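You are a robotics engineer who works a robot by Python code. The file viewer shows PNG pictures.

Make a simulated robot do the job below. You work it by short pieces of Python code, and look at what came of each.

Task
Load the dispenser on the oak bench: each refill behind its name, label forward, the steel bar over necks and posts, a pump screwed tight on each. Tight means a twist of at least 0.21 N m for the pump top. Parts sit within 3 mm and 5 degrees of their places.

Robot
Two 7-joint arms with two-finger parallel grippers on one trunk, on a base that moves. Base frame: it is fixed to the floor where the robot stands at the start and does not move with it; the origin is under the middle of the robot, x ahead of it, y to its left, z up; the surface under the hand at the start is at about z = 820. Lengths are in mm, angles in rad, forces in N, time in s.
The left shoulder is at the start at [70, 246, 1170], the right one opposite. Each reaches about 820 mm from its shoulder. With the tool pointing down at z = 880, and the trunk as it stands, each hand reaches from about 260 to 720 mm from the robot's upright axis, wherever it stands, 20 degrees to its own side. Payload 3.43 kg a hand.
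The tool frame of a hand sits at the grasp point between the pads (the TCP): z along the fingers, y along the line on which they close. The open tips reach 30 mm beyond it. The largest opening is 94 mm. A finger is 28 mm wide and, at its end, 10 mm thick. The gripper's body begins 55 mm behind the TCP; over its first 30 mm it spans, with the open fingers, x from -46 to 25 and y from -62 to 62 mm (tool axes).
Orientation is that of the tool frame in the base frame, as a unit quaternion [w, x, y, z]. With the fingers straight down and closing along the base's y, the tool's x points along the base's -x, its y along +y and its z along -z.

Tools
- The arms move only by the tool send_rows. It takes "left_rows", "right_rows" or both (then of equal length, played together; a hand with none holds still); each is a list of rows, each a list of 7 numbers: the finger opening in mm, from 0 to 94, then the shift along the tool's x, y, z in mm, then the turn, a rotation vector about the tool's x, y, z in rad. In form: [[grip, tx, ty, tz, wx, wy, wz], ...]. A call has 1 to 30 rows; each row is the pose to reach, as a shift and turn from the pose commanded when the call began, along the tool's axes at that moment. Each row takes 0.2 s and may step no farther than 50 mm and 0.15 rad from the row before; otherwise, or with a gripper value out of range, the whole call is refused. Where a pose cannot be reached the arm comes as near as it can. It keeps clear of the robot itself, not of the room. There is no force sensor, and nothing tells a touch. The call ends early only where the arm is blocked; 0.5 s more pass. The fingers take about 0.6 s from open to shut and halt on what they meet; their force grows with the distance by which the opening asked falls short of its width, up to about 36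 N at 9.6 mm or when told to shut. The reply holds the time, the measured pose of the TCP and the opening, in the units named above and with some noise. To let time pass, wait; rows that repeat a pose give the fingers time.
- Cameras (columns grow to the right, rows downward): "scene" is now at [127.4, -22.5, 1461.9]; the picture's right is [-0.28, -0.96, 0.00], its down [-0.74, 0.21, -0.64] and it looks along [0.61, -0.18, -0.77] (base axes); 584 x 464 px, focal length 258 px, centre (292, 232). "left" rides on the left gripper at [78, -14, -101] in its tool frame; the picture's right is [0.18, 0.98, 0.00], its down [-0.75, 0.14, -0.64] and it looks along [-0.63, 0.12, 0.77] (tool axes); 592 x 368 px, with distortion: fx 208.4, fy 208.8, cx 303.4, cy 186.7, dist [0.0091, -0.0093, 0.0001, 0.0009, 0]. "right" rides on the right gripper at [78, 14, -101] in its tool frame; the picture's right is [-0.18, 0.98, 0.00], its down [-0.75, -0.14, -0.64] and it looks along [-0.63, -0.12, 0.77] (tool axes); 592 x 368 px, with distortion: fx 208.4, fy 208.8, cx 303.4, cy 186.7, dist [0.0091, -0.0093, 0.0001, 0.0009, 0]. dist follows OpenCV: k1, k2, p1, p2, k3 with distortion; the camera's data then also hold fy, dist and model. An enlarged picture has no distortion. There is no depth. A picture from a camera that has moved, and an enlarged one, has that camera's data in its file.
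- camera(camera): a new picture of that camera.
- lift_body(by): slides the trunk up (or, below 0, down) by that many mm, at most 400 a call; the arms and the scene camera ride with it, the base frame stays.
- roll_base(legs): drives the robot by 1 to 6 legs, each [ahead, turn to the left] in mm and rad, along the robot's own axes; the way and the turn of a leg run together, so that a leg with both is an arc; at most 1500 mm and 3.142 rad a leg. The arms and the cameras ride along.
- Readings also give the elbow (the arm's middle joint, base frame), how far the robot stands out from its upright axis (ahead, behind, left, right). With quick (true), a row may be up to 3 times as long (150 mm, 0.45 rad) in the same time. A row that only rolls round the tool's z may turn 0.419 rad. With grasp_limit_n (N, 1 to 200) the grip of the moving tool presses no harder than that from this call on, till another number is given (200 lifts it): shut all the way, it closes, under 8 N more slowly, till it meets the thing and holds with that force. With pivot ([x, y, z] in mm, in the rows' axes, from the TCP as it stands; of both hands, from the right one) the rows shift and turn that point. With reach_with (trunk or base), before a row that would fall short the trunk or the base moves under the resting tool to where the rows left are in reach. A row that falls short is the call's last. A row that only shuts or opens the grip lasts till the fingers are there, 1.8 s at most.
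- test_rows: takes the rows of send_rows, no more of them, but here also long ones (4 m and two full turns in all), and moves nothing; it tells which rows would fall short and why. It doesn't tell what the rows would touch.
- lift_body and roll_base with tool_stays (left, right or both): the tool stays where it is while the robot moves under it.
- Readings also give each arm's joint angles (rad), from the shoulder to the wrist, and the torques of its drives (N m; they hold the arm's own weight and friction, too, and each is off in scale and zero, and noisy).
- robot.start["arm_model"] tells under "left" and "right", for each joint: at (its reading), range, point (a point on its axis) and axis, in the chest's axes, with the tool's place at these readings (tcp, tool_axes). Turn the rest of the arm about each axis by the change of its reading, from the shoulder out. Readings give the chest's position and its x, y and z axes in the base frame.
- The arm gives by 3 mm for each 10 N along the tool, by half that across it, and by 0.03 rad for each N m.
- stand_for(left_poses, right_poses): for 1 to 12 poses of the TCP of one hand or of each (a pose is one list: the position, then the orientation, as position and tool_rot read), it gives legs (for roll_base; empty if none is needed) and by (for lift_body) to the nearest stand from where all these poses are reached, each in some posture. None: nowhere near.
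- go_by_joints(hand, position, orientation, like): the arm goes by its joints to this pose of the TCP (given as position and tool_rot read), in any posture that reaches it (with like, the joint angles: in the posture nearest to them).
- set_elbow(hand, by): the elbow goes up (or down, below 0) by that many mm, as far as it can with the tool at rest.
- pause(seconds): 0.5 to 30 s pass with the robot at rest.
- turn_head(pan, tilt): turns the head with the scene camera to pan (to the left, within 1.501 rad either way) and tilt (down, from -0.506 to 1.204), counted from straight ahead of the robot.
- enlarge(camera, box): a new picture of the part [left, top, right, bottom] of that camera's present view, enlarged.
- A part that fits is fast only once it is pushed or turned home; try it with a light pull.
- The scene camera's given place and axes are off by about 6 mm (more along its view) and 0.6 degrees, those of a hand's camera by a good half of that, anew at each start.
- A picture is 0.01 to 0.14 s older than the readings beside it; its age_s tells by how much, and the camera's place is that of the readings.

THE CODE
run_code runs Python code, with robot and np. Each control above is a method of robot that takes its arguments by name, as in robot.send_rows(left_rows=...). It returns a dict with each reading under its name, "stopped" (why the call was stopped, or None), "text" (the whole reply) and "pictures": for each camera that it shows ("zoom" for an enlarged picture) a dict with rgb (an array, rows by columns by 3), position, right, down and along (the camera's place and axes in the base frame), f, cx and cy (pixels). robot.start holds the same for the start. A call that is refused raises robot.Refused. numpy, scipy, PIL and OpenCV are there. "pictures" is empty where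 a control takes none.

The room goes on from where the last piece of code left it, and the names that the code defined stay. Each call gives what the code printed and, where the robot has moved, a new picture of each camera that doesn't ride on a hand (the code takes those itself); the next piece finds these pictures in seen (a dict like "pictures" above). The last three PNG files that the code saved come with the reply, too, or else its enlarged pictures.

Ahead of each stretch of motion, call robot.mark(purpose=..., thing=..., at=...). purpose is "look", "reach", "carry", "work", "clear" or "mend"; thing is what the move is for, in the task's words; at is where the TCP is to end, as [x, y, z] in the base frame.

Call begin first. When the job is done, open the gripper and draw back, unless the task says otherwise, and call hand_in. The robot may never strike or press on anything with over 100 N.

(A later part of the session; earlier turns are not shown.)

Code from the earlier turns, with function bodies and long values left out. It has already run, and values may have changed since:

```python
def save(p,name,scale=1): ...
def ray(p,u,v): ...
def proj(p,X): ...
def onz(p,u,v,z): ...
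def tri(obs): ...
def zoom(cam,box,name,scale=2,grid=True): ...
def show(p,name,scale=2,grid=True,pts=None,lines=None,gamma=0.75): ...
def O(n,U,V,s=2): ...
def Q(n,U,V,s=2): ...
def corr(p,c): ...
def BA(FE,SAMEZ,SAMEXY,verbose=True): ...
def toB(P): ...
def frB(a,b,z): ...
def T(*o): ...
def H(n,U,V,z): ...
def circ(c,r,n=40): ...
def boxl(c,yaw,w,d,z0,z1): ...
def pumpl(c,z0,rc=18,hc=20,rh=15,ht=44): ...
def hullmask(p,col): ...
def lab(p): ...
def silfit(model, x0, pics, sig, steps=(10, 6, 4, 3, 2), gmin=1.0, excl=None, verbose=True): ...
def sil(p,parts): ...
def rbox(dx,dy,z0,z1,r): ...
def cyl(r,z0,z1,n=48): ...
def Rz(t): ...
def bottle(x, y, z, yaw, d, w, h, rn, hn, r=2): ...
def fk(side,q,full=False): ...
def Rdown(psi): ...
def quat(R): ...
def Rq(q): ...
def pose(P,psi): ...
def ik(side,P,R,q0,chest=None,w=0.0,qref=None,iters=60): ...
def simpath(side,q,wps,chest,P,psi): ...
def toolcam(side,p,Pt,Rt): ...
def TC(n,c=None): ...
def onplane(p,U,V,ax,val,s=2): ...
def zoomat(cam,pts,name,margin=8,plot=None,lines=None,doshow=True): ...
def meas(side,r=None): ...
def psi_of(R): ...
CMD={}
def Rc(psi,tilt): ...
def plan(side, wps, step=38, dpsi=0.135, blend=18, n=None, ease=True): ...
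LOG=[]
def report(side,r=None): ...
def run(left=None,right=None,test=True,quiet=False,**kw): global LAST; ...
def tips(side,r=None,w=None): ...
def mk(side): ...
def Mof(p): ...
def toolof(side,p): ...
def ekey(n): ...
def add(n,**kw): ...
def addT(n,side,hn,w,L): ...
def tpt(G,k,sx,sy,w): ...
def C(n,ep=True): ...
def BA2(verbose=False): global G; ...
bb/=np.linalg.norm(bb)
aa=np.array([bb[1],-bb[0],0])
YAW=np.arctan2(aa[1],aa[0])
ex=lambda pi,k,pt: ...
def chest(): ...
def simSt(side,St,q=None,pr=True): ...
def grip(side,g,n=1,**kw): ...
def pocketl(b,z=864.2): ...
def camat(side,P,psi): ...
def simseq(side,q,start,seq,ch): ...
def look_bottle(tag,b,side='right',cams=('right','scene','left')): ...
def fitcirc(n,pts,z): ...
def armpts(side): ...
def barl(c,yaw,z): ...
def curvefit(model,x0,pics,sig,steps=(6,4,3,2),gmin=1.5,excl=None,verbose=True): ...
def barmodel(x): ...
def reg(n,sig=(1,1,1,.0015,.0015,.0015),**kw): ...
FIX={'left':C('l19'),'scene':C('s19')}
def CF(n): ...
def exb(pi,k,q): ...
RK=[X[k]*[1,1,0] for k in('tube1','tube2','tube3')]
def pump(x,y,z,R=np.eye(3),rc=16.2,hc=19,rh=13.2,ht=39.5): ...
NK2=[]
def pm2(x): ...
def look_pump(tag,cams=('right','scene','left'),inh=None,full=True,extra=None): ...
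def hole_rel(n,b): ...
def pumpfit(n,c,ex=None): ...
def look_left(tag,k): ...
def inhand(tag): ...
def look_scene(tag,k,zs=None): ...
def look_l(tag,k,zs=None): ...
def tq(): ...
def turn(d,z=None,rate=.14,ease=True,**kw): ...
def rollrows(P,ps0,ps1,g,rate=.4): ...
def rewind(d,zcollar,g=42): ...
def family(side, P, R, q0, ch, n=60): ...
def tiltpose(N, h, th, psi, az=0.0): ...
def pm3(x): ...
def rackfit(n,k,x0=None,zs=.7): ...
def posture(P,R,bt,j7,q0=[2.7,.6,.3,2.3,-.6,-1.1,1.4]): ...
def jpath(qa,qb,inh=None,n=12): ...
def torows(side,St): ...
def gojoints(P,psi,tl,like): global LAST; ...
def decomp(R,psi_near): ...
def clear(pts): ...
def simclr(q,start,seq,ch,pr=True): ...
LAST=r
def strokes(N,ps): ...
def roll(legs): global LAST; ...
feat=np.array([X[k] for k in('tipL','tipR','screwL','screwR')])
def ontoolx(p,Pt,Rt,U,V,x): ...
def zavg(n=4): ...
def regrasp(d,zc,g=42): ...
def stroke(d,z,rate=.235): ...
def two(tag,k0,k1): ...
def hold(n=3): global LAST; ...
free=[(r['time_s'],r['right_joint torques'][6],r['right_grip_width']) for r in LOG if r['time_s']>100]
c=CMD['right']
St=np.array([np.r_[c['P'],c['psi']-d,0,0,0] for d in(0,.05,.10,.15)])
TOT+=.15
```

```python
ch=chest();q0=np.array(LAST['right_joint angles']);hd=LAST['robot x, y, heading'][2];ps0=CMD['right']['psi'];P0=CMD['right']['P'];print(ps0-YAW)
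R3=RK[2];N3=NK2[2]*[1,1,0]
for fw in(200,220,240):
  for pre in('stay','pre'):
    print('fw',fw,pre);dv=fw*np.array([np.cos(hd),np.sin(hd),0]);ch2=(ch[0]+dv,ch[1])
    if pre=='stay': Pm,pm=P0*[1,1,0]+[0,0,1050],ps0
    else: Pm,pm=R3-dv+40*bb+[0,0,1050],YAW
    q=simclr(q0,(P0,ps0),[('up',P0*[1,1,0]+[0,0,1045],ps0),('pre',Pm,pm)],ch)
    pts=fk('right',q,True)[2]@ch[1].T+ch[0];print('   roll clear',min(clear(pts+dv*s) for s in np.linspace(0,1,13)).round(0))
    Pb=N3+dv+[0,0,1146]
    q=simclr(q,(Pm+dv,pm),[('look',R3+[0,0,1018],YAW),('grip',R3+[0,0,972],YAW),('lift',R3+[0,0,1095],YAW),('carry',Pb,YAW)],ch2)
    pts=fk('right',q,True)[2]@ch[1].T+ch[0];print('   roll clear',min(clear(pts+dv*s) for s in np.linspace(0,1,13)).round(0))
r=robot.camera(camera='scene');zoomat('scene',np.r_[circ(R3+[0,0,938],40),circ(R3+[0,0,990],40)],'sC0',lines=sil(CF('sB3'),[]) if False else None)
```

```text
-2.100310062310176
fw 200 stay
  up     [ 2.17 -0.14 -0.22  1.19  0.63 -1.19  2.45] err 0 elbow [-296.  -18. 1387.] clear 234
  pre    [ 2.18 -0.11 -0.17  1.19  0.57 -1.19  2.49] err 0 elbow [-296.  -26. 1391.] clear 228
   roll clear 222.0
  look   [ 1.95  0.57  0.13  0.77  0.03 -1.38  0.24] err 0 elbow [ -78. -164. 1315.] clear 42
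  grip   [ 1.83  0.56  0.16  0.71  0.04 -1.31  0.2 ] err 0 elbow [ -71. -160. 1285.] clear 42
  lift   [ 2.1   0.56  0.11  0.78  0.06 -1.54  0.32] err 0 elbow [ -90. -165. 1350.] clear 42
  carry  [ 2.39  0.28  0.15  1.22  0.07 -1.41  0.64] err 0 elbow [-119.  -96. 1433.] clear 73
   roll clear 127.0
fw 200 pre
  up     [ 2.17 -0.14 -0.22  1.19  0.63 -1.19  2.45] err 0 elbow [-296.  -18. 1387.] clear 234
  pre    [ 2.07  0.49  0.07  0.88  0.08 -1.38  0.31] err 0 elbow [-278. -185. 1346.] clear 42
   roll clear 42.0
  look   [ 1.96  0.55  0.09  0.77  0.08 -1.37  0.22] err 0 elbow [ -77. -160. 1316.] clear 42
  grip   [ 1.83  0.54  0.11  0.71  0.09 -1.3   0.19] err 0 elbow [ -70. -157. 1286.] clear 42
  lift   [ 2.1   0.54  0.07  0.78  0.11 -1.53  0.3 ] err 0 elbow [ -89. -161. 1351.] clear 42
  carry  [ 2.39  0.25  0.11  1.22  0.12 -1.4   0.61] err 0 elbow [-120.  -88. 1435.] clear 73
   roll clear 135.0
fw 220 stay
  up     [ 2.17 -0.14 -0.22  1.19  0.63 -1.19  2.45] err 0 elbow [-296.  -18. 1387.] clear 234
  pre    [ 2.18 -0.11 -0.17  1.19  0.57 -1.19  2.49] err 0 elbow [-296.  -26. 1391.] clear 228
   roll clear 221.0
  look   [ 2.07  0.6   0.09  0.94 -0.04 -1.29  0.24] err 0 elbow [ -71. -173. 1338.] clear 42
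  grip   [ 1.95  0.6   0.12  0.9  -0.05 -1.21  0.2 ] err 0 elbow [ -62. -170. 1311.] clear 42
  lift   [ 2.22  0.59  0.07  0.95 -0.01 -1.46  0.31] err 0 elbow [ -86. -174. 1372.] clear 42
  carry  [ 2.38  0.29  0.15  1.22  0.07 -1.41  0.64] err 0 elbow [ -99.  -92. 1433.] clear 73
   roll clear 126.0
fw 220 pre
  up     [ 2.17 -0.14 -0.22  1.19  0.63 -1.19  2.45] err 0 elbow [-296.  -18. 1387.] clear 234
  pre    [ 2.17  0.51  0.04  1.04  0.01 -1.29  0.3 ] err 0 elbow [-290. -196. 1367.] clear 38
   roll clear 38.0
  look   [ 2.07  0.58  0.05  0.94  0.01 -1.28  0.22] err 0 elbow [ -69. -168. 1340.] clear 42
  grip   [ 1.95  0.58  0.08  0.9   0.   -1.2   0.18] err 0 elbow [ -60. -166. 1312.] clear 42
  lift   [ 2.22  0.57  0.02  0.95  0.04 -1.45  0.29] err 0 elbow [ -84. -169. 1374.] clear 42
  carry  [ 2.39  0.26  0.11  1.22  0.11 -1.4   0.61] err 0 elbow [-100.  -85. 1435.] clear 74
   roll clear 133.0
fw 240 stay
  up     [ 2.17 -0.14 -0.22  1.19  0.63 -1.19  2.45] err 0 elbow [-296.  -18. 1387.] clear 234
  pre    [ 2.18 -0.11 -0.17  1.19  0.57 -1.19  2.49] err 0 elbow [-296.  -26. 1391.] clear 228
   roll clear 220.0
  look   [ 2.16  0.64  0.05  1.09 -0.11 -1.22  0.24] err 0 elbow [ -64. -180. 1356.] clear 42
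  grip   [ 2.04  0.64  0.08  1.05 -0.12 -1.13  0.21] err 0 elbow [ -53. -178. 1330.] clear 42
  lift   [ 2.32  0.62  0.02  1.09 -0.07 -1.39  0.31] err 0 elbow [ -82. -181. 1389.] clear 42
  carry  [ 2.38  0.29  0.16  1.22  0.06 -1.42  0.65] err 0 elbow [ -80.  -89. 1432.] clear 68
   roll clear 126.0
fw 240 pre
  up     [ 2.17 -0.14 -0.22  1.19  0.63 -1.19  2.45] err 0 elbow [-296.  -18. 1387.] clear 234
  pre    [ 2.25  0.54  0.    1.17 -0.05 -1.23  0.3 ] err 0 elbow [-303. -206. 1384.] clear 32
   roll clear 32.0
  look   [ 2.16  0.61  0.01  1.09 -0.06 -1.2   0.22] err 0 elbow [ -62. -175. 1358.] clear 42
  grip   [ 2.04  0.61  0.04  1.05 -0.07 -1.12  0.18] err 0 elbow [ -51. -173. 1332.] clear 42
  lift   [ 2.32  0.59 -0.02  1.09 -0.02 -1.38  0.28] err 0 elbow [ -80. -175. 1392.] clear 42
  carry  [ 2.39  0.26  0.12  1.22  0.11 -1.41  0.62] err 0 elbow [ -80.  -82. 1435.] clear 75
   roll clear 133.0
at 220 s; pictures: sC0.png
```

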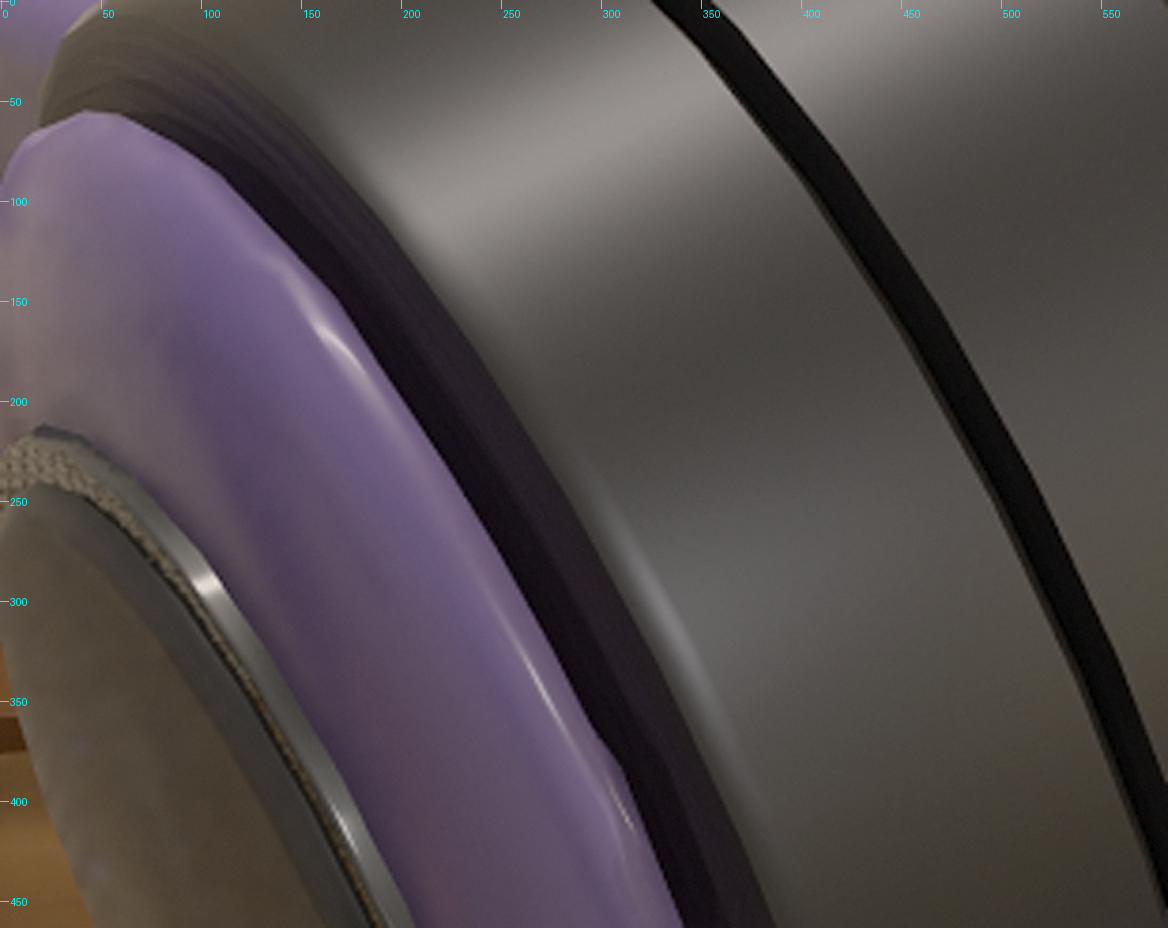

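```python
c=CMD['right'];P0=c['P'].copy()
robot.mark(purpose='clear',thing='body wash pump',at=[float(v) for v in NK2[1]*[1,1,0]+[0,0,1056]])
St=np.r_[[np.r_[P0,c['psi'],46,0,0]],[np.r_[P0[:2],z,c['psi'],46,0,0] for z in(1004,1024,1046,1056)]]
run(right=St,grasp_limit_n=26)
two('C1',0,1)
robot.mark(purpose='reach',thing='third pump in the rack',at=[float(v) for v in RK[2]+[0,0,972]])
r=roll([[220,0]])
zoomat('scene',np.r_[circ(RK[2]+[0,0,930],45),circ(RK[2]+[0,0,990],45)],'sC2',doshow=False);p=C('sC2');show(p,'sC2',lines=sil(p,pm3(RK[2]+[0,0,938.2])),gamma=.6)
```

```text
t 222.0 rows 5
right P [ 472.6 -249.6 1055.8] B [   0.2    0.3 1055.8] err [-1.9  2.  -0.2] rot [ 0.0007 -0.0019 -0.0018] psi -141.5 grip 45.9
   q [2.182, -0.194, -0.279, 1.199, 0.733, -1.229, 2.424] tq [18.17, 0.8, -3.21, -5.19, 0.17, 0.12, 0.01] elbowB [-302.9   -6.9 1390. ] chest z 1250.0
stopped None base [-94.7   101.7    -0.168] -> [123.4    64.1    -0.165] B [-438.3  167.9    0. ]
left P [ 603.5   -7.4 1179. ] B [  35.5  273.3 1179. ] err [-3.8  2.2 -1. ] rot [ 0.0019 -0.0053  0.    ] psi -50.1 grip 72.1
   q [2.344, 0.157, 0.96, 1.506, -0.293, -1.538, 0.721] tq [15.68, 4.69, 4.88, -5.75, 0.07, 0.15, 0.1] elbowB [-210.8  487.8 1439.2] chest z 1250.0
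right P [ 688.1 -283.9 1057.7] B [ 213.7   45.6 1057.7] err [-5.6  3.6  1.7] rot [-0.0012 -0.0025 -0.0029] psi -141.4 grip 45.9
   q [2.182, -0.192, -0.279, 1.199, 0.733, -1.23, 2.426] tq [17.9, 0.33, -3.16, -4.68, 0.18, 0.31, -0.1] elbowB [ -88.2   40.9 1389.8] chest z 1250.0
at 224 s; pictures: scene, sC1.png, sC2.png
```

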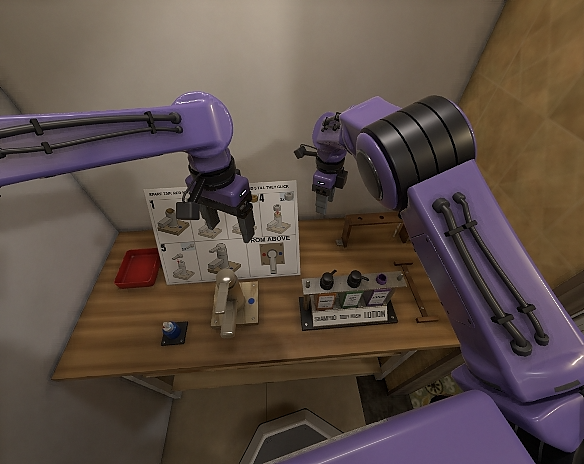

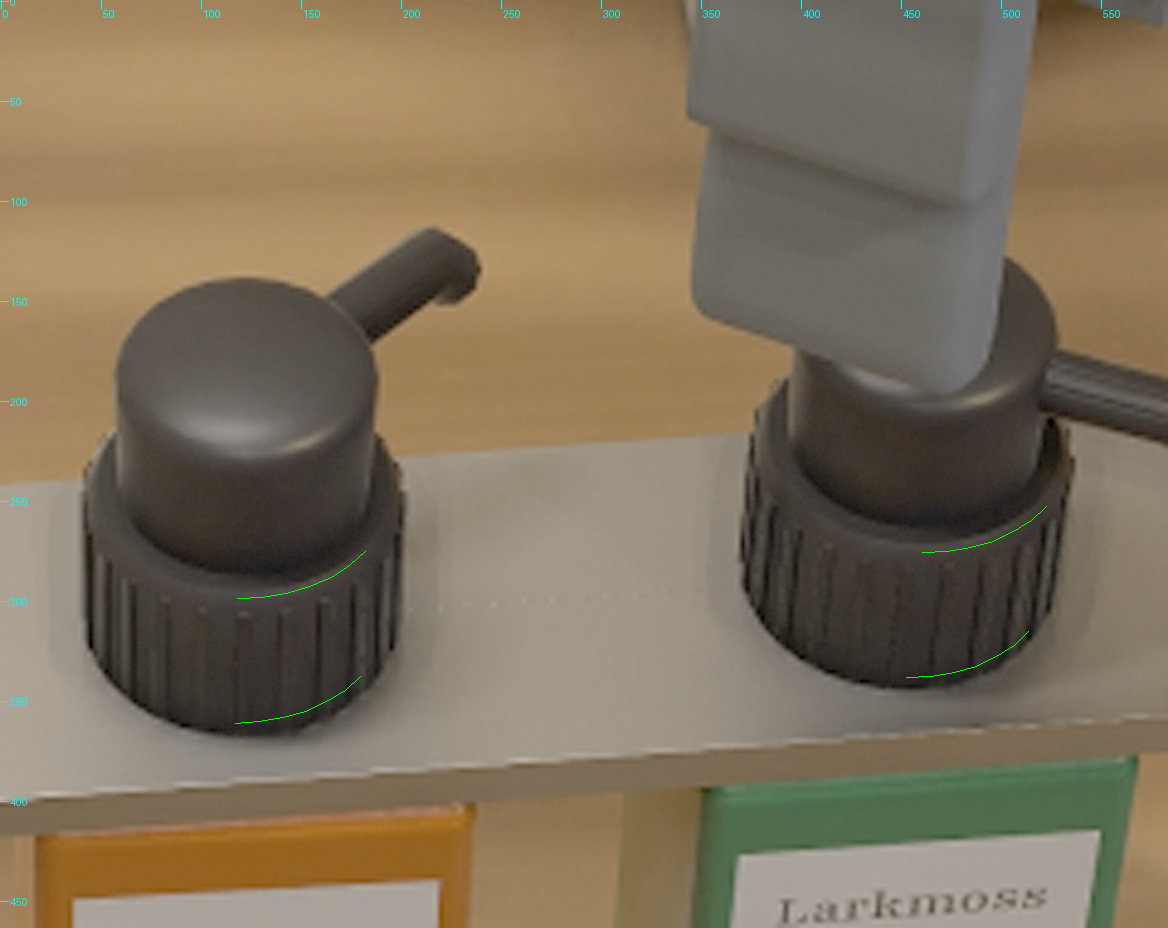

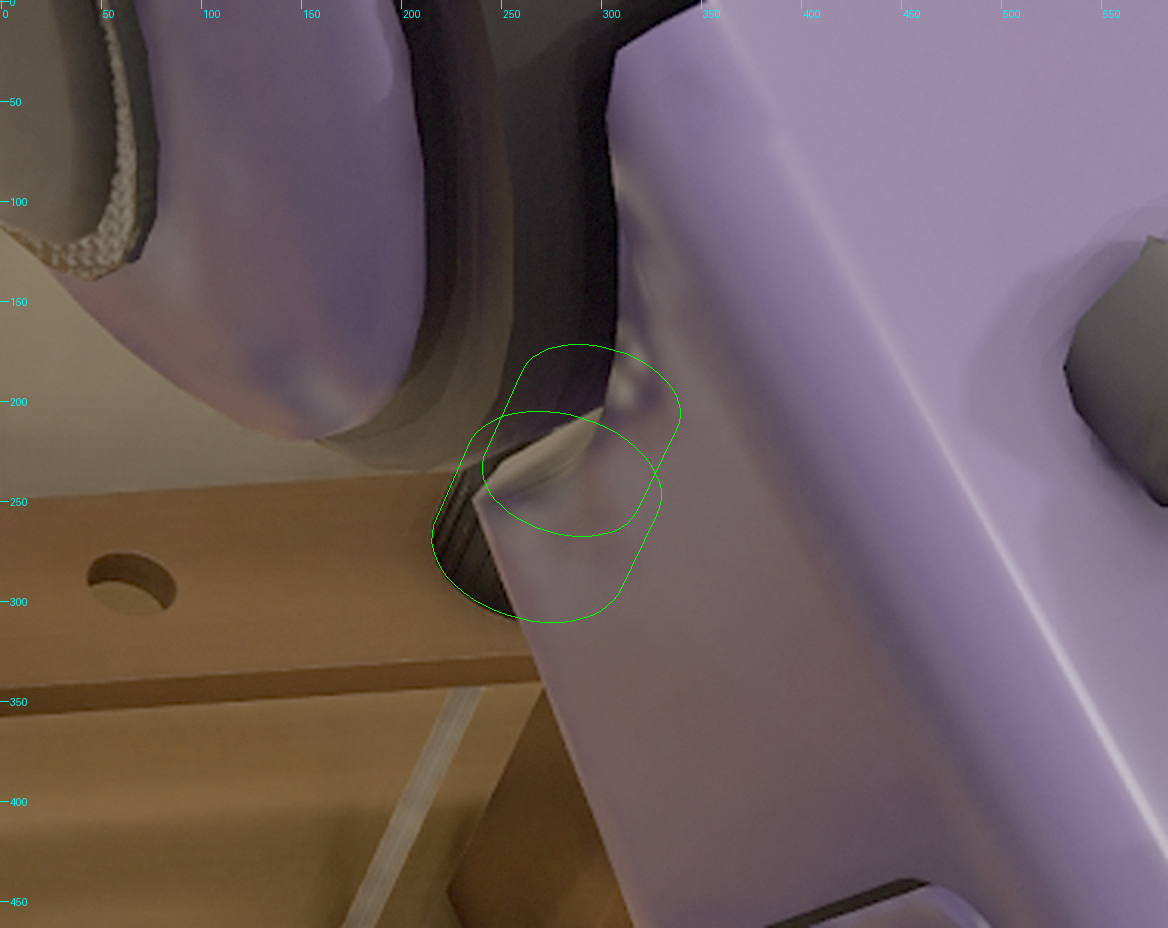

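```python
from PIL import Image
im=Image.open('now_scene.png').crop((770,390,870,500)).resize((800,880),Image.BICUBIC);im=Image.fromarray((255*(np.array(im)/255.)**.6).astype('uint8'));im.save('crop.png')
P,R=meas('right');CMD['right']['P']=P*[1,1,0]+[0,0,1056]+np.array([1.,-0.5,0])
Pl,Rl=meas('left');CMD['left']['P']=Pl*[1,1,0]+[0,0,1180]
St=plan('right',[(RK[2]+30*bb+[0,0,1046],YAW-.25,52),(RK[2]+[0,0,1018],YAW,52)],step=34,blend=14)
for s in St: print(toB(s[:3]),round(s[3]-YAW,2),round(s[4]))
simSt('right',St);print(robot.test_rows(right_rows=torows('right',St))['text'][:400])
```

```text
[ 215.3   39.9 1055.8] -2.05 46
[ 216.2   28.8 1055.3] -1.97 46
[ 217.7   12.  1054.6] -1.84 47
[ 219.1   -4.7 1053.9] -1.7 47
[ 220.6  -21.4 1053.2] -1.57 48
[ 222.   -38.2 1052.5] -1.44 48
[ 223.5  -54.9 1051.7] -1.31 49
[ 224.9  -71.7 1051. ] -1.18 49
[ 226.4  -88.4 1050.3] -1.05 49
[ 227.8 -105.1 1049.6] -0.92 50
[ 229.2 -121.9 1048.9] -0.79 50
[ 230.7 -138.6 1048.2] -0.66 51
[ 232.1 -155.3 1047.5] -0.52 51
[ 233.6 -172.1 1046.8] -0.39 52
[ 234.9 -188.7 1044.3] -0.26 52
[ 235.2 -204.6 1032.6] -0.13 52
[ 235.2 -215.1 1022.9] -0.04 52
[ 235.2 -220.4 1018. ] 0.0 52
q end [ 2.06  0.58  0.05  0.93  0.01 -1.28  0.22] maxerr 0.0 elbow b range -167.6 24.1 end [ -69.9 -167.6 1337.9] j1max 2.21
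every row is in reach
at 224 s; pictures: scene, crop.png
```

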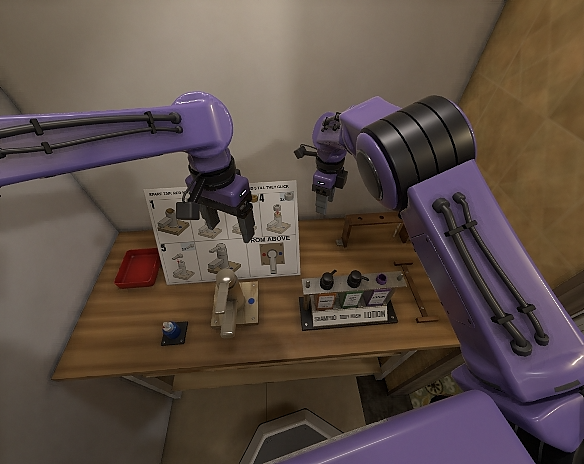

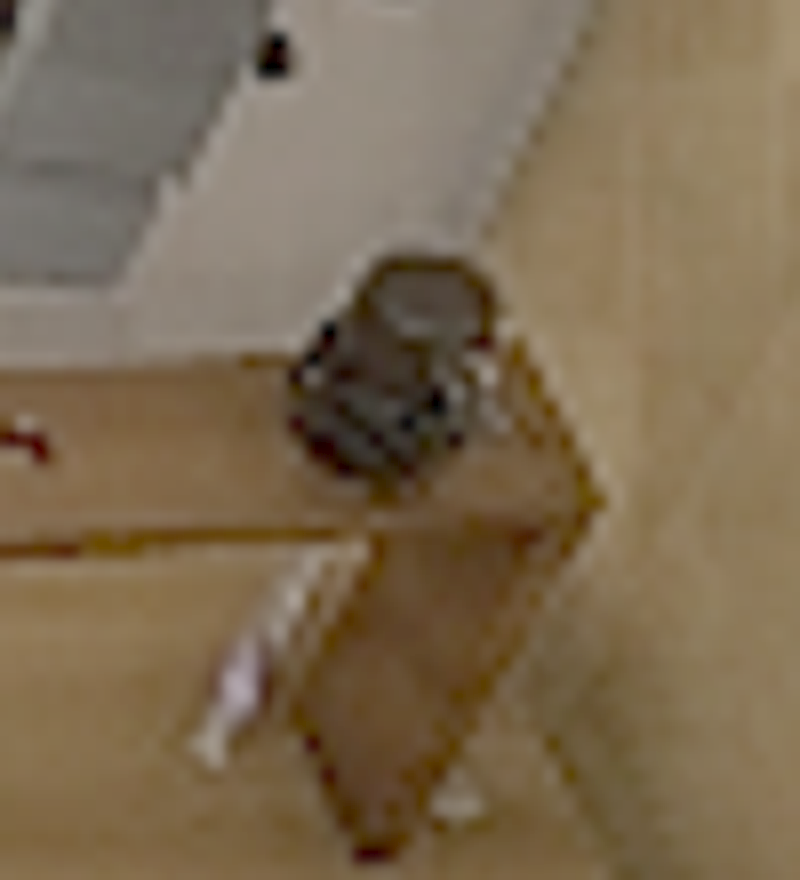

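```python
robot.mark(purpose='reach',thing='third pump in the rack',at=[float(v) for v in RK[2]+[0,0,972]])
run(right=St)
x,Pt,Rt=rackfit('rD0',2)
r=robot.camera(camera='right');show(r['pictures']['right'],'now_right',grid=False)
```

```text
t 228.6 rows 18
right P [ 612.8 -539.2 1018.3] B [ 235.  -219.7 1018.3] err [0.  0.7 0.3] rot [ 0.0012 -0.0043  0.0008] psi -21.0 grip 52.1
   q [2.072, 0.518, -0.07, 0.948, 0.15, -1.251, 0.148] tq [17.0, -3.68, 1.4, -5.11, 0.11, 0.23, -0.1] elbowB [ -66.6 -155.9 1345.7] chest z 1249.8
n 127 med 0.3
[ 235.9 -219.8  938.5] in tool [-1.1 -0.9 80. ]
at 229 s; pictures: scene, rD0.png, now_right.png
```

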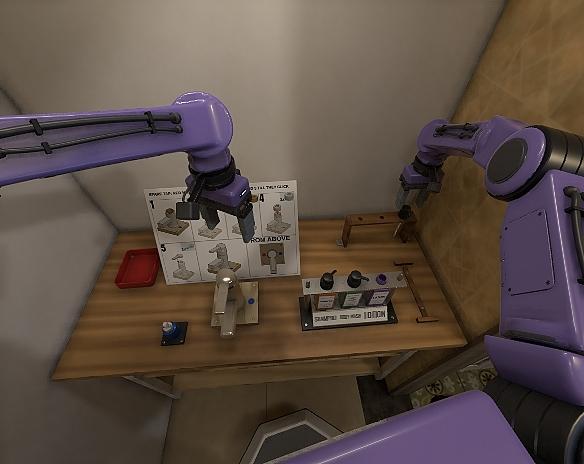

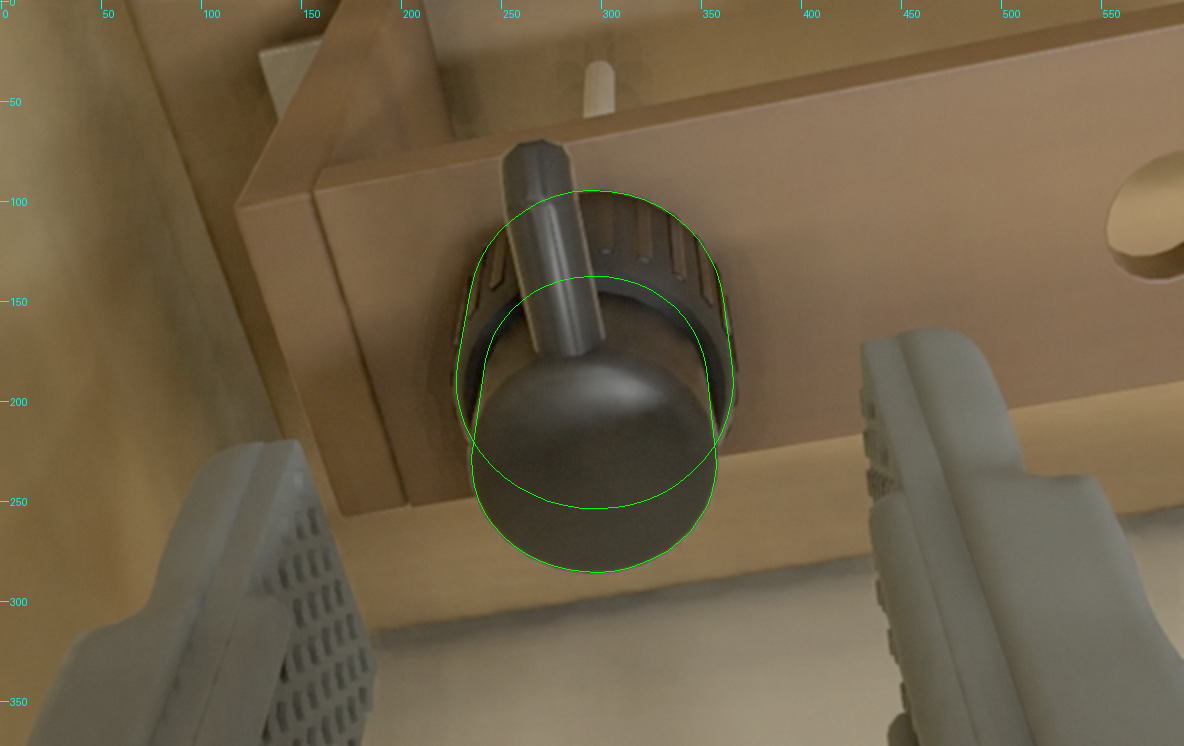

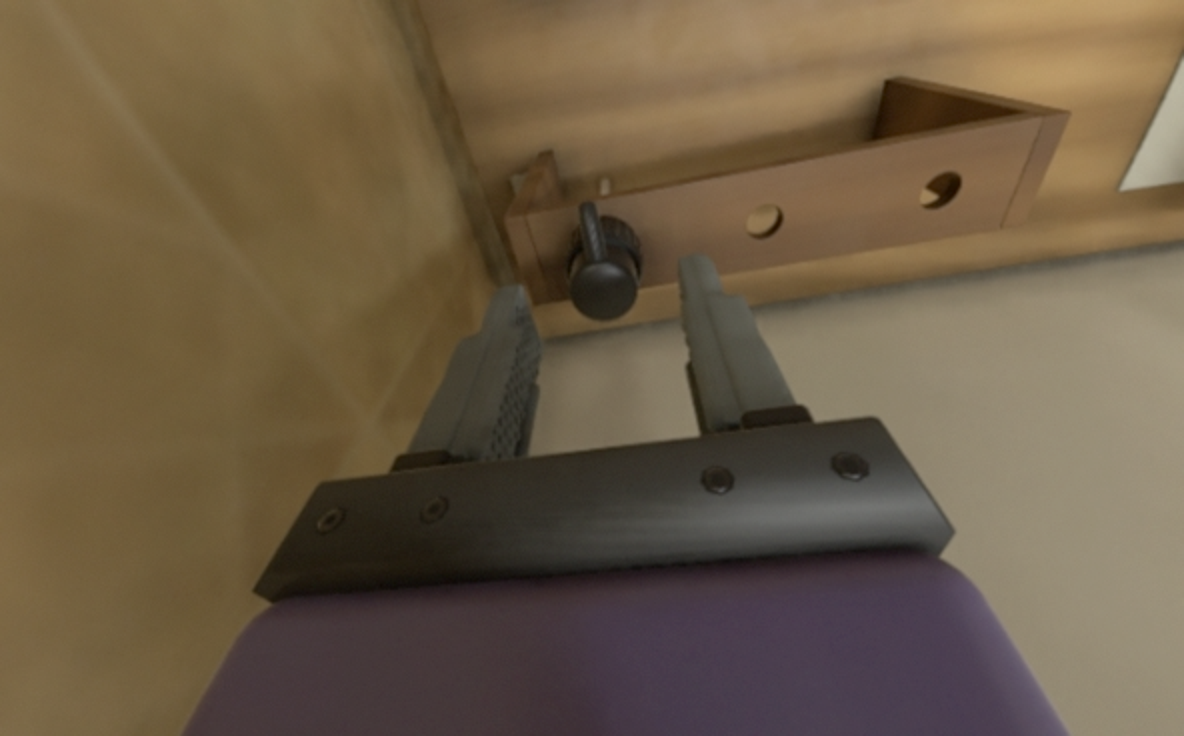

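```python
c=CMD['right'];Pg=c['P']+Rdown(c['psi'])@np.array([-1.2,-0.9,46.])
robot.mark(purpose='reach',thing='third pump in the rack',at=[float(v) for v in Pg])
St=plan('right',[(Pg,None,46)],step=16);s1=St[-1].copy();s1[4]=0
run(right=np.r_[St,[s1]],grasp_limit_n=26)
inhand('D1')
```

```text
t 231.2 rows 6
right P [ 613.4 -539.9  971.3] B [ 235.8 -220.2  971.3] err [-0.2  1.2 -0.7] rot [ 0.0016 -0.0023 -0.0012] psi -21.1 grip 32.2
   q [1.937, 0.524, -0.035, 0.876, 0.159, -1.199, 0.113] tq [16.65, -2.64, 1.34, -5.11, 0.17, 0.23, -0.07] elbowB [ -57.3 -155.5 1311.7] chest z 1249.8
in hand [ 0.3  0.1 33.4] tool z 972.5
at 231 s; pictures: scene, rD1.png
```

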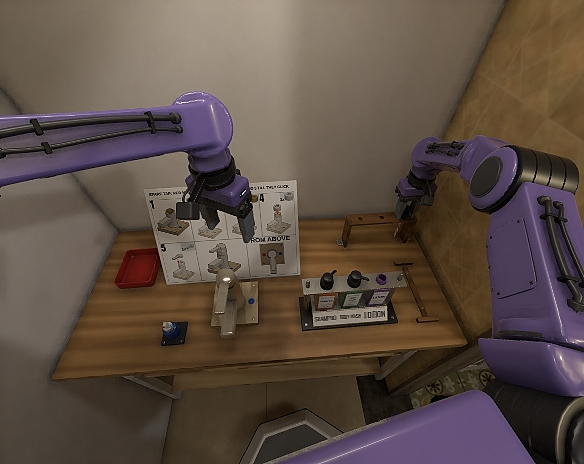

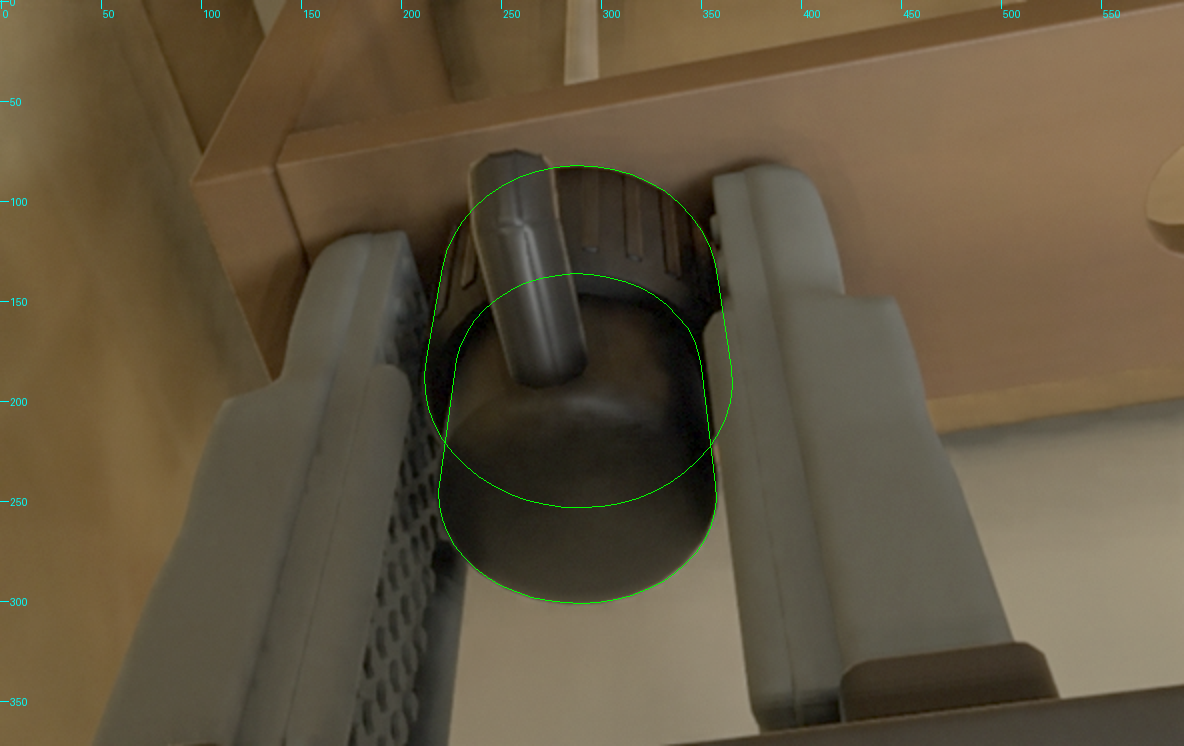

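```python
INH=np.array([0.3,0.05,33.5])
ch=chest();q0=np.array(LAST['right_joint angles']);hd=LAST['robot x, y, heading'][2];ps0=CMD['right']['psi'];P0=CMD['right']['P']
N3=NK2[2]*[1,1,0]
for back in(220,245):
    dv=-back*np.array([np.cos(hd),np.sin(hd),0]);ch2=(ch[0]+dv,ch[1]);Pb=N3-dv+[0,0,1146];print(back,toB(Pb))
    q=simclr(q0,(P0,ps0),[('lift',P0*[1,1,0]+[0,0,1100],ps0),('carry',Pb,YAW+1.1)],ch)
    pts=fk('right',q,True)[2]@ch[1].T+ch[0];print('   roll clear',min(clear(pts+dv*s) for s in np.linspace(0,1,13)).round(0))
    N=N3;S=[('down',N+[0,0,1004],YAW+1.1),('cw',N+[0,0,1002],YAW-2.55)]
    for i in range(2): S+=[('up',N+[0,0,1042],YAW-2.36),('rew',N+[0,0,1042],YAW+3.54),('dn',N+[0,0,1002],YAW+3.73),('cw',N+[0,0,999],YAW-2.55)]
    q=simclr(q,(Pb+dv,YAW+1.1),S,ch2)
```

```text
220 [ 215.1  -25.3 1146. ]
  lift   [ 2.21  0.5  -0.09  0.93  0.19 -1.45  0.23] err 0 elbow [ -81. -154. 1378.] clear 41
  carry  [ 2.37  0.33  0.22  1.21 -0.   -1.44 -0.41] err 0 elbow [ -98. -103. 1428.] clear 65
   roll clear 116.0
  down   [ 2.13  0.33  0.2   1.24 -0.14 -1.1  -0.51] err 0 elbow [-277. -140. 1370.] clear 124
  cw     [ 2.09 -0.1  -0.36  1.24  0.75 -1.1   2.67] err 0 elbow [-284.  -32. 1368.] clear 128
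  up     [ 2.18 -0.07 -0.32  1.25  0.68 -1.16  2.54] err 0 elbow [-294.  -40. 1393.] clear 193
  rew    [ 1.98  0.68  0.82  1.26 -0.67 -1.47 -2.54] err 0 elbow [-285. -220. 1327.] clear 66
  dn     [ 1.87  0.69  0.88  1.24 -0.76 -1.42 -2.74] err 0 elbow [-279. -221. 1303.] clear 63
  cw     [ 2.09 -0.06 -0.31  1.24  0.67 -1.08  2.7 ] err 0 elbow [-282.  -41. 1370.] clear 64
  up     [ 2.19 -0.05 -0.29  1.25  0.63 -1.15  2.56] err 0 elbow [-293.  -46. 1394.] clear 191
  rew    [ 1.96  0.7   0.86  1.26 -0.69 -1.5  -2.53] err 0 elbow [-285. -223. 1322.] clear 64
  dn     [ 1.86  0.71  0.91  1.24 -0.78 -1.44 -2.73] err 0 elbow [-279. -223. 1299.] clear 62
  cw     [ 2.1  -0.05 -0.29  1.24  0.63 -1.07  2.72] err 0 elbow [-282.  -45. 1371.] clear 63
245 [ 239.6  -20.2 1146. ]
  lift   [ 2.21  0.5  -0.09  0.93  0.19 -1.45  0.23] err 0 elbow [ -81. -154. 1378.] clear 41
  carry  [ 2.27  0.3   0.24  1.04  0.05 -1.52 -0.41] err 0 elbow [ -81.  -89. 1407.] clear 66
   roll clear 125.0
  down   [ 2.03  0.3   0.23  1.07 -0.07 -1.19 -0.52] err 0 elbow [-292. -133. 1349.] clear 133
  cw     [ 2.   -0.09 -0.39  1.07  0.78 -1.19  2.73] err 0 elbow [-298.  -40. 1345.] clear 136
  up     [ 2.09 -0.07 -0.35  1.09  0.74 -1.26  2.59] err 0 elbow [-306.  -45. 1369.] clear 192
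  rew    [ 1.96  0.56  0.74  1.09 -0.54 -1.46 -2.65] err 0 elbow [-297. -194. 1327.] clear 90
  dn     [ 1.84  0.59  0.85  1.07 -0.67 -1.43 -2.82] err 0 elbow [-292. -199. 1297.] clear 84
  cw     [ 2.01 -0.04 -0.31  1.06  0.68 -1.17  2.77] err 0 elbow [-296.  -50. 1347.] clear 85
  up     [ 2.1  -0.04 -0.31  1.09  0.67 -1.25  2.62] err 0 elbow [-306.  -52. 1371.] clear 188
  rew    [ 1.94  0.59  0.8   1.09 -0.59 -1.49 -2.62] err 0 elbow [-297. -199. 1321.] clear 86
  dn     [ 1.81  0.61  0.9   1.07 -0.7  -1.45 -2.8 ] err 0 elbow [-292. -202. 1293.] clear 82
  cw     [ 2.01 -0.03 -0.29  1.06  0.64 -1.16  2.78] err 0 elbow [-296.  -54. 1348.] clear 83
at 231 s; pictures: none, as the robot has not moved
```

```python
back=225;dv=-back*np.array([np.cos(hd),np.sin(hd),0]);Pb=N3-dv+[0,0,1146]+3*aa
robot.mark(purpose='carry',thing='pump to the lotion refill',at=[float(v) for v in N3+[0,0,1146]])
St=plan('right',[(P0*[1,1,0]+[0,0,1108],None,0),(Pb*[1,1,0]*.2+P0*[1,1,0]*.8+[0,0,1128],YAW+.1,0),(Pb,YAW+1.1,0)],step=30,blend=10)
for s in St: print(toB(s[:3]),round(s[3]-YAW,2))
run(right=St)
assert 30<LAST['right_grip_width']<34
print('elbow',toB(LAST['right_elbow']))
assert toB(LAST['right_elbow'])[1]>-140
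r=roll([[-back,0]])
P,R=meas('right');c=P+R@INH
zoomat('scene',np.r_[feat,[c]],'sE1',margin=6,doshow=False);p=C('sE1');show(p,'sE1',pts=feat,lines=[circ(NK2[2],9.35)]+sil(p,pump(*c)))
zoomat('right',np.r_[feat[1:2],circ(NK2[2],35),circ(NK2[1],25)],'rE1',margin=10,doshow=False);p=C('rE1');show(p,'rE1',pts=feat,lines=[circ(NK2[2],9.35)]+sil(p,pump(*c)))
```

```text
[ 236.4 -221.3  981.6] 0.0
[ 236.4 -221.3 1000.7] 0.0
[ 236.4 -221.3 1029.5] 0.0
[ 236.4 -221.3 1058.2] 0.0
[ 236.4 -221.2 1087. ] 0.0
[ 235.8 -213.2 1110.8] 0.02
[ 234.2 -189.  1124. ] 0.09
[ 232.7 -167.  1129.7] 0.19
[ 231.3 -146.6 1132. ] 0.32
[ 229.9 -126.2 1134.4] 0.45
[ 228.6 -105.8 1136.7] 0.58
[ 227.2  -85.4 1139. ] 0.71
[ 225.8  -65.  1141.3] 0.84
[ 224.4  -44.6 1143.7] 0.97
[ 223.5  -31.1 1145.2] 1.06
[ 223.   -24.3 1146. ] 1.1
t 235.0 rows 16
right P [ 673.  -352.7 1145.1] B [ 224.2  -24.  1145.1] err [ 1.2 -0.2 -0.9] rot [ 0.0059 -0.0042  0.0015] psi 42.1 grip 32.2
   q [2.342, 0.321, 0.215, 1.157, 0.024, -1.457, -0.421] tq [17.22, -2.08, 4.05, -5.06, 0.13, 0.24, -0.08] elbowB [ -92.   -98.5 1424. ] chest z 1249.8
elbow [ -92.   -98.5 1424. ]
stopped None base [123.4    64.1    -0.165] -> [-98.9   103.8    -0.168] B [-660.   125.2    0. ]
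left P [ 382.8   30.6 1179.8] B [-184.1  229.6 1179.8] err [ 1.8 -0.3 -0.2] rot [ 0.001  -0.0027  0.003 ] psi -50.1 grip 72.1
   q [2.344, 0.157, 0.96, 1.506, -0.293, -1.538, 0.721] tq [15.38, 4.3, 5.06, -6.12, 0.1, 0.11, 0.11] elbowB [-430.4  445.9 1437.8] chest z 1250.5
right P [ 452.3 -316.  1147.3] B [   5.1  -69.  1147.3] err [ 4.1 -1.6  1.3] rot [0.    0.    0.002] psi 41.9 grip 32.2
   q [2.337, 0.316, 0.215, 1.148, 0.028, -1.466, -0.415] tq [17.26, -2.64, 3.71, -5.06, 0.12, 0.27, -0.07] elbowB [-314.9 -144.3 1420.9] chest z 1250.5
at 238 s; pictures: scene, sE1.png, rE1.png
```

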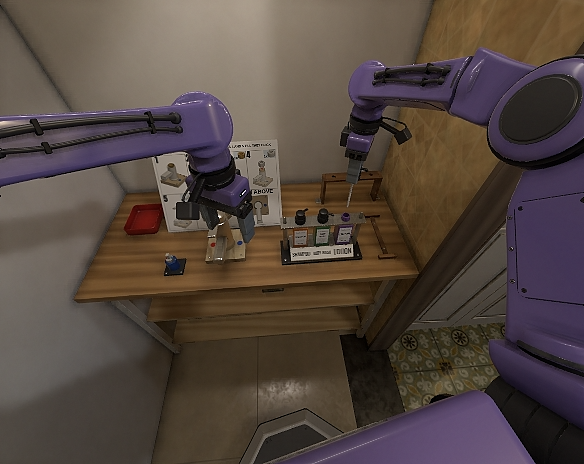

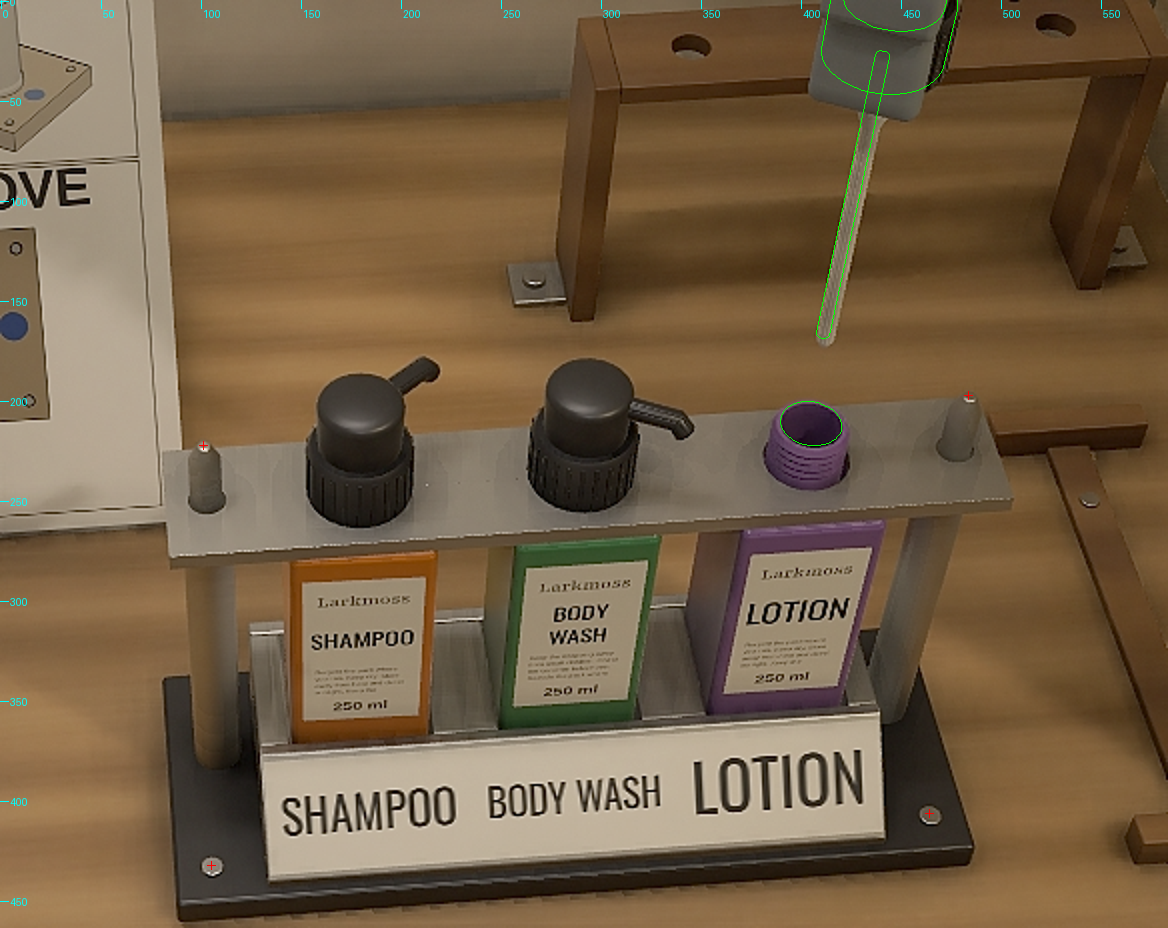

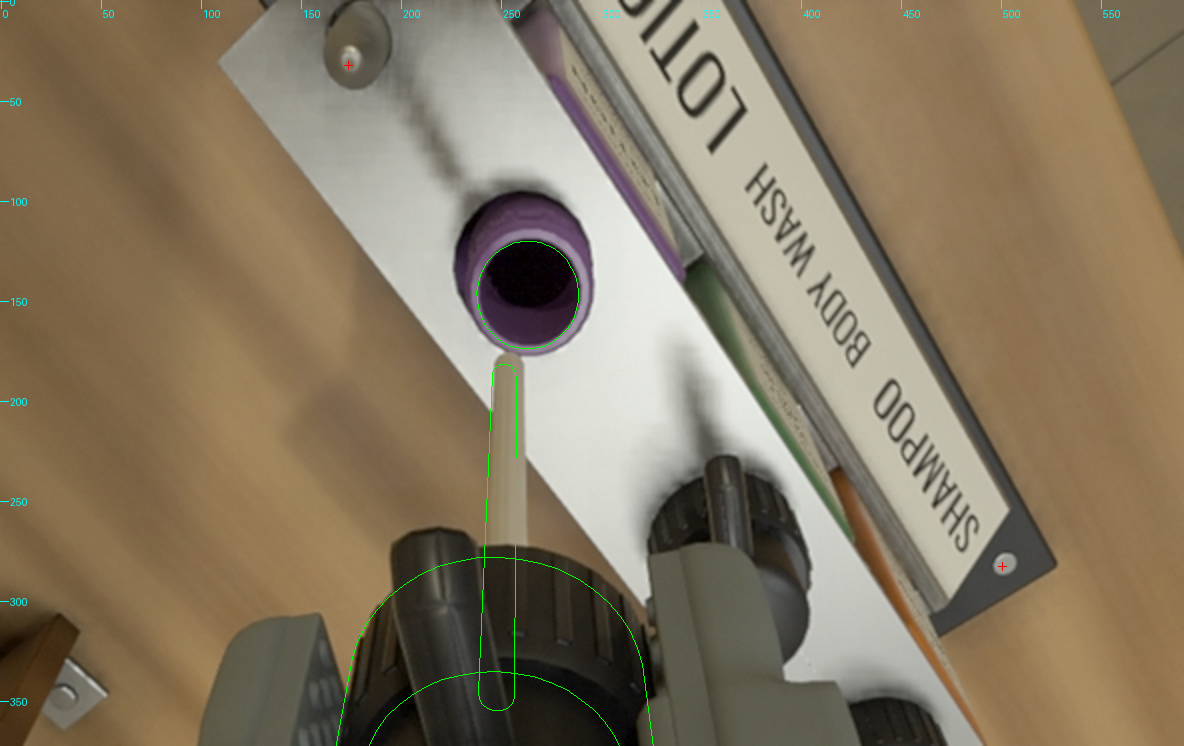

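```python
reg('sE1',tipL=(204,446),tipR=(970,398),screwL=(212,866),screwR=(931,815))
p=C('sE1');FIX['scene']={k:p[k] for k in('position','right','down','along')}
inhand('E2')
tip=T(('sE1',826,340),('rE1',508,362));nk=T(('sE1',811,423),('rE1',529,294));print('tip',tip,'neck',nk,toB(NK2[2]))
print(H('rE1',529,294,977.7),H('sE1',811,423,977.7),'tip r',H('rE1',508,362,tip[0][2]),'tip s',H('sE1',826,340,tip[0][2]))
nz=T(('sE1',692,427),('rE1',722,456));print('nozzle2',nz,np.linalg.norm((nz[0]-NK2[2])[:2]))
print('cmd',toB(CMD['right']['P']))
```

```text
sE1 [ 0.  -0.2  0.5] [ 0.1 -0.4 -0.7] res [ 0.2  0.1 -0.1 -0.4  0.3  0.2 -0.4  0.2]
in hand [ 0.6  0.  33.1] tool z 1146.3
tip (array([ 450.5, -316.4, 1009.5]), array([   3.5,  -70. , 1009.5]), [0.5, 0.5]) neck (array([ 446.9, -314.3,  978.3]), array([ -0.6, -69.3, 978.3]), [0.5, 0.5]) [ -0.4 -69.4 977.7]
(array([ 446.6, -314.5,  977.7]), array([ -0.8, -69.6, 977.7])) (array([ 447.9, -314.5,  977.7]), array([  0.4, -69.1, 977.7])) tip r (array([ 450.1, -316.6, 1009.5]), array([   3.2,  -70.3, 1009.5])) tip s (array([ 451.1, -316.2, 1009.5]), array([   4. ,  -69.6, 1009.5]))
nozzle2 (array([ 448.8, -271.1,  994.2]), array([-14.3, -28.3, 994.2]), [0.8, 0.8]) 43.376507768035005
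cmd [   0.7  -68.9 1146. ]
at 238 s; pictures: rE2.png
```

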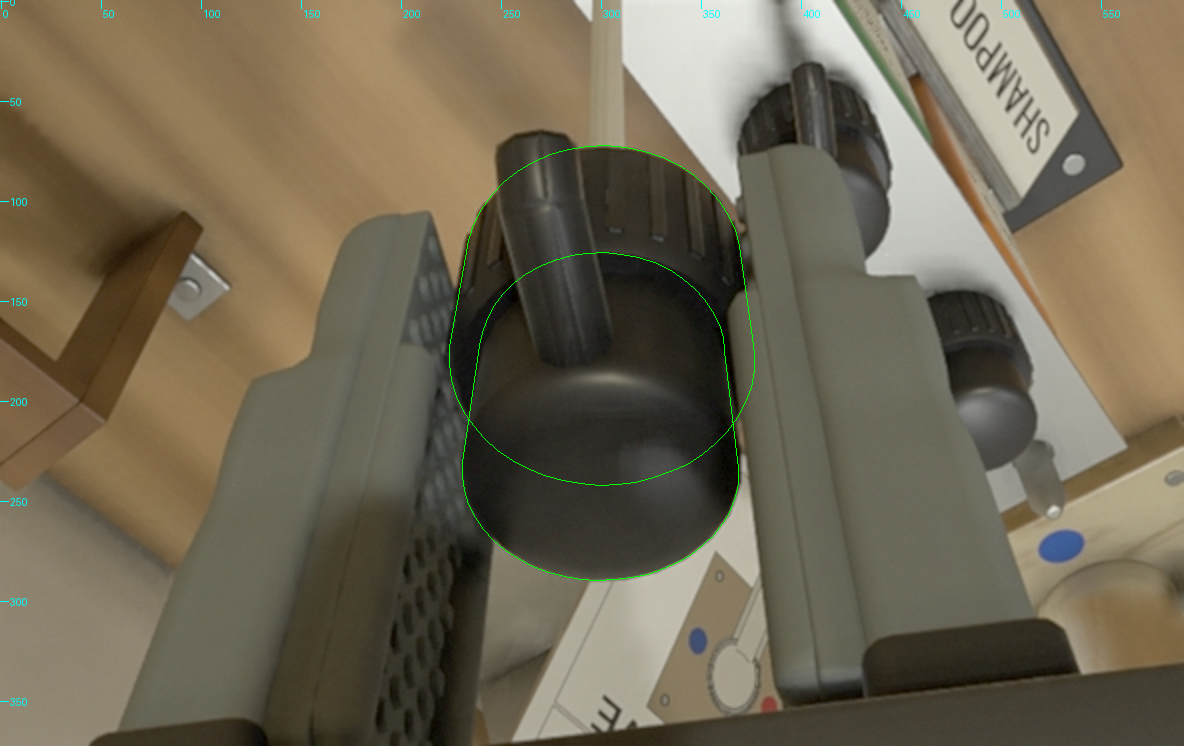

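```python
INH=np.array([0.5,0,33.2])
c=CMD['right'];Pc=c['P']-4.1*aa+0.6*bb
robot.mark(purpose='carry',thing='pump onto the lotion neck',at=[float(v) for v in N3+[0,0,1014.5]])
St=plan('right',[(Pc*[1,1,0]+[0,0,1128],None,0),(Pc*[1,1,0]+[0,0,1014.5],None,0)],step=24,blend=6)
run(right=St)
look_scene('E3',2,zs=[981,977.7,961.1])
zoomat('right',circ(frB(0,-70.15,961.1),24),'rE3',margin=10,doshow=False);hole_rel('rE3',-70.15)
```

```text
t 239.7 rows 8
right P [ 447.3 -313.8 1015.6] B [  -0.4  -68.7 1015.6] err [ 2.7 -1.4  1.1] rot [0.    0.    0.002] psi 41.9 grip 32.2
   q [2.138, 0.316, 0.19, 1.216, -0.098, -1.131, -0.518] tq [17.13, -2.29, 3.38, -4.47, 0.12, 0.25, -0.07] elbowB [-284.6 -137.4 1376.4] chest z 1250.5
n 21 med 0.21
pump - hole (a,b) [-1.5  0.9]
at 240 s; pictures: scene, sE3.png, rE3.png
```

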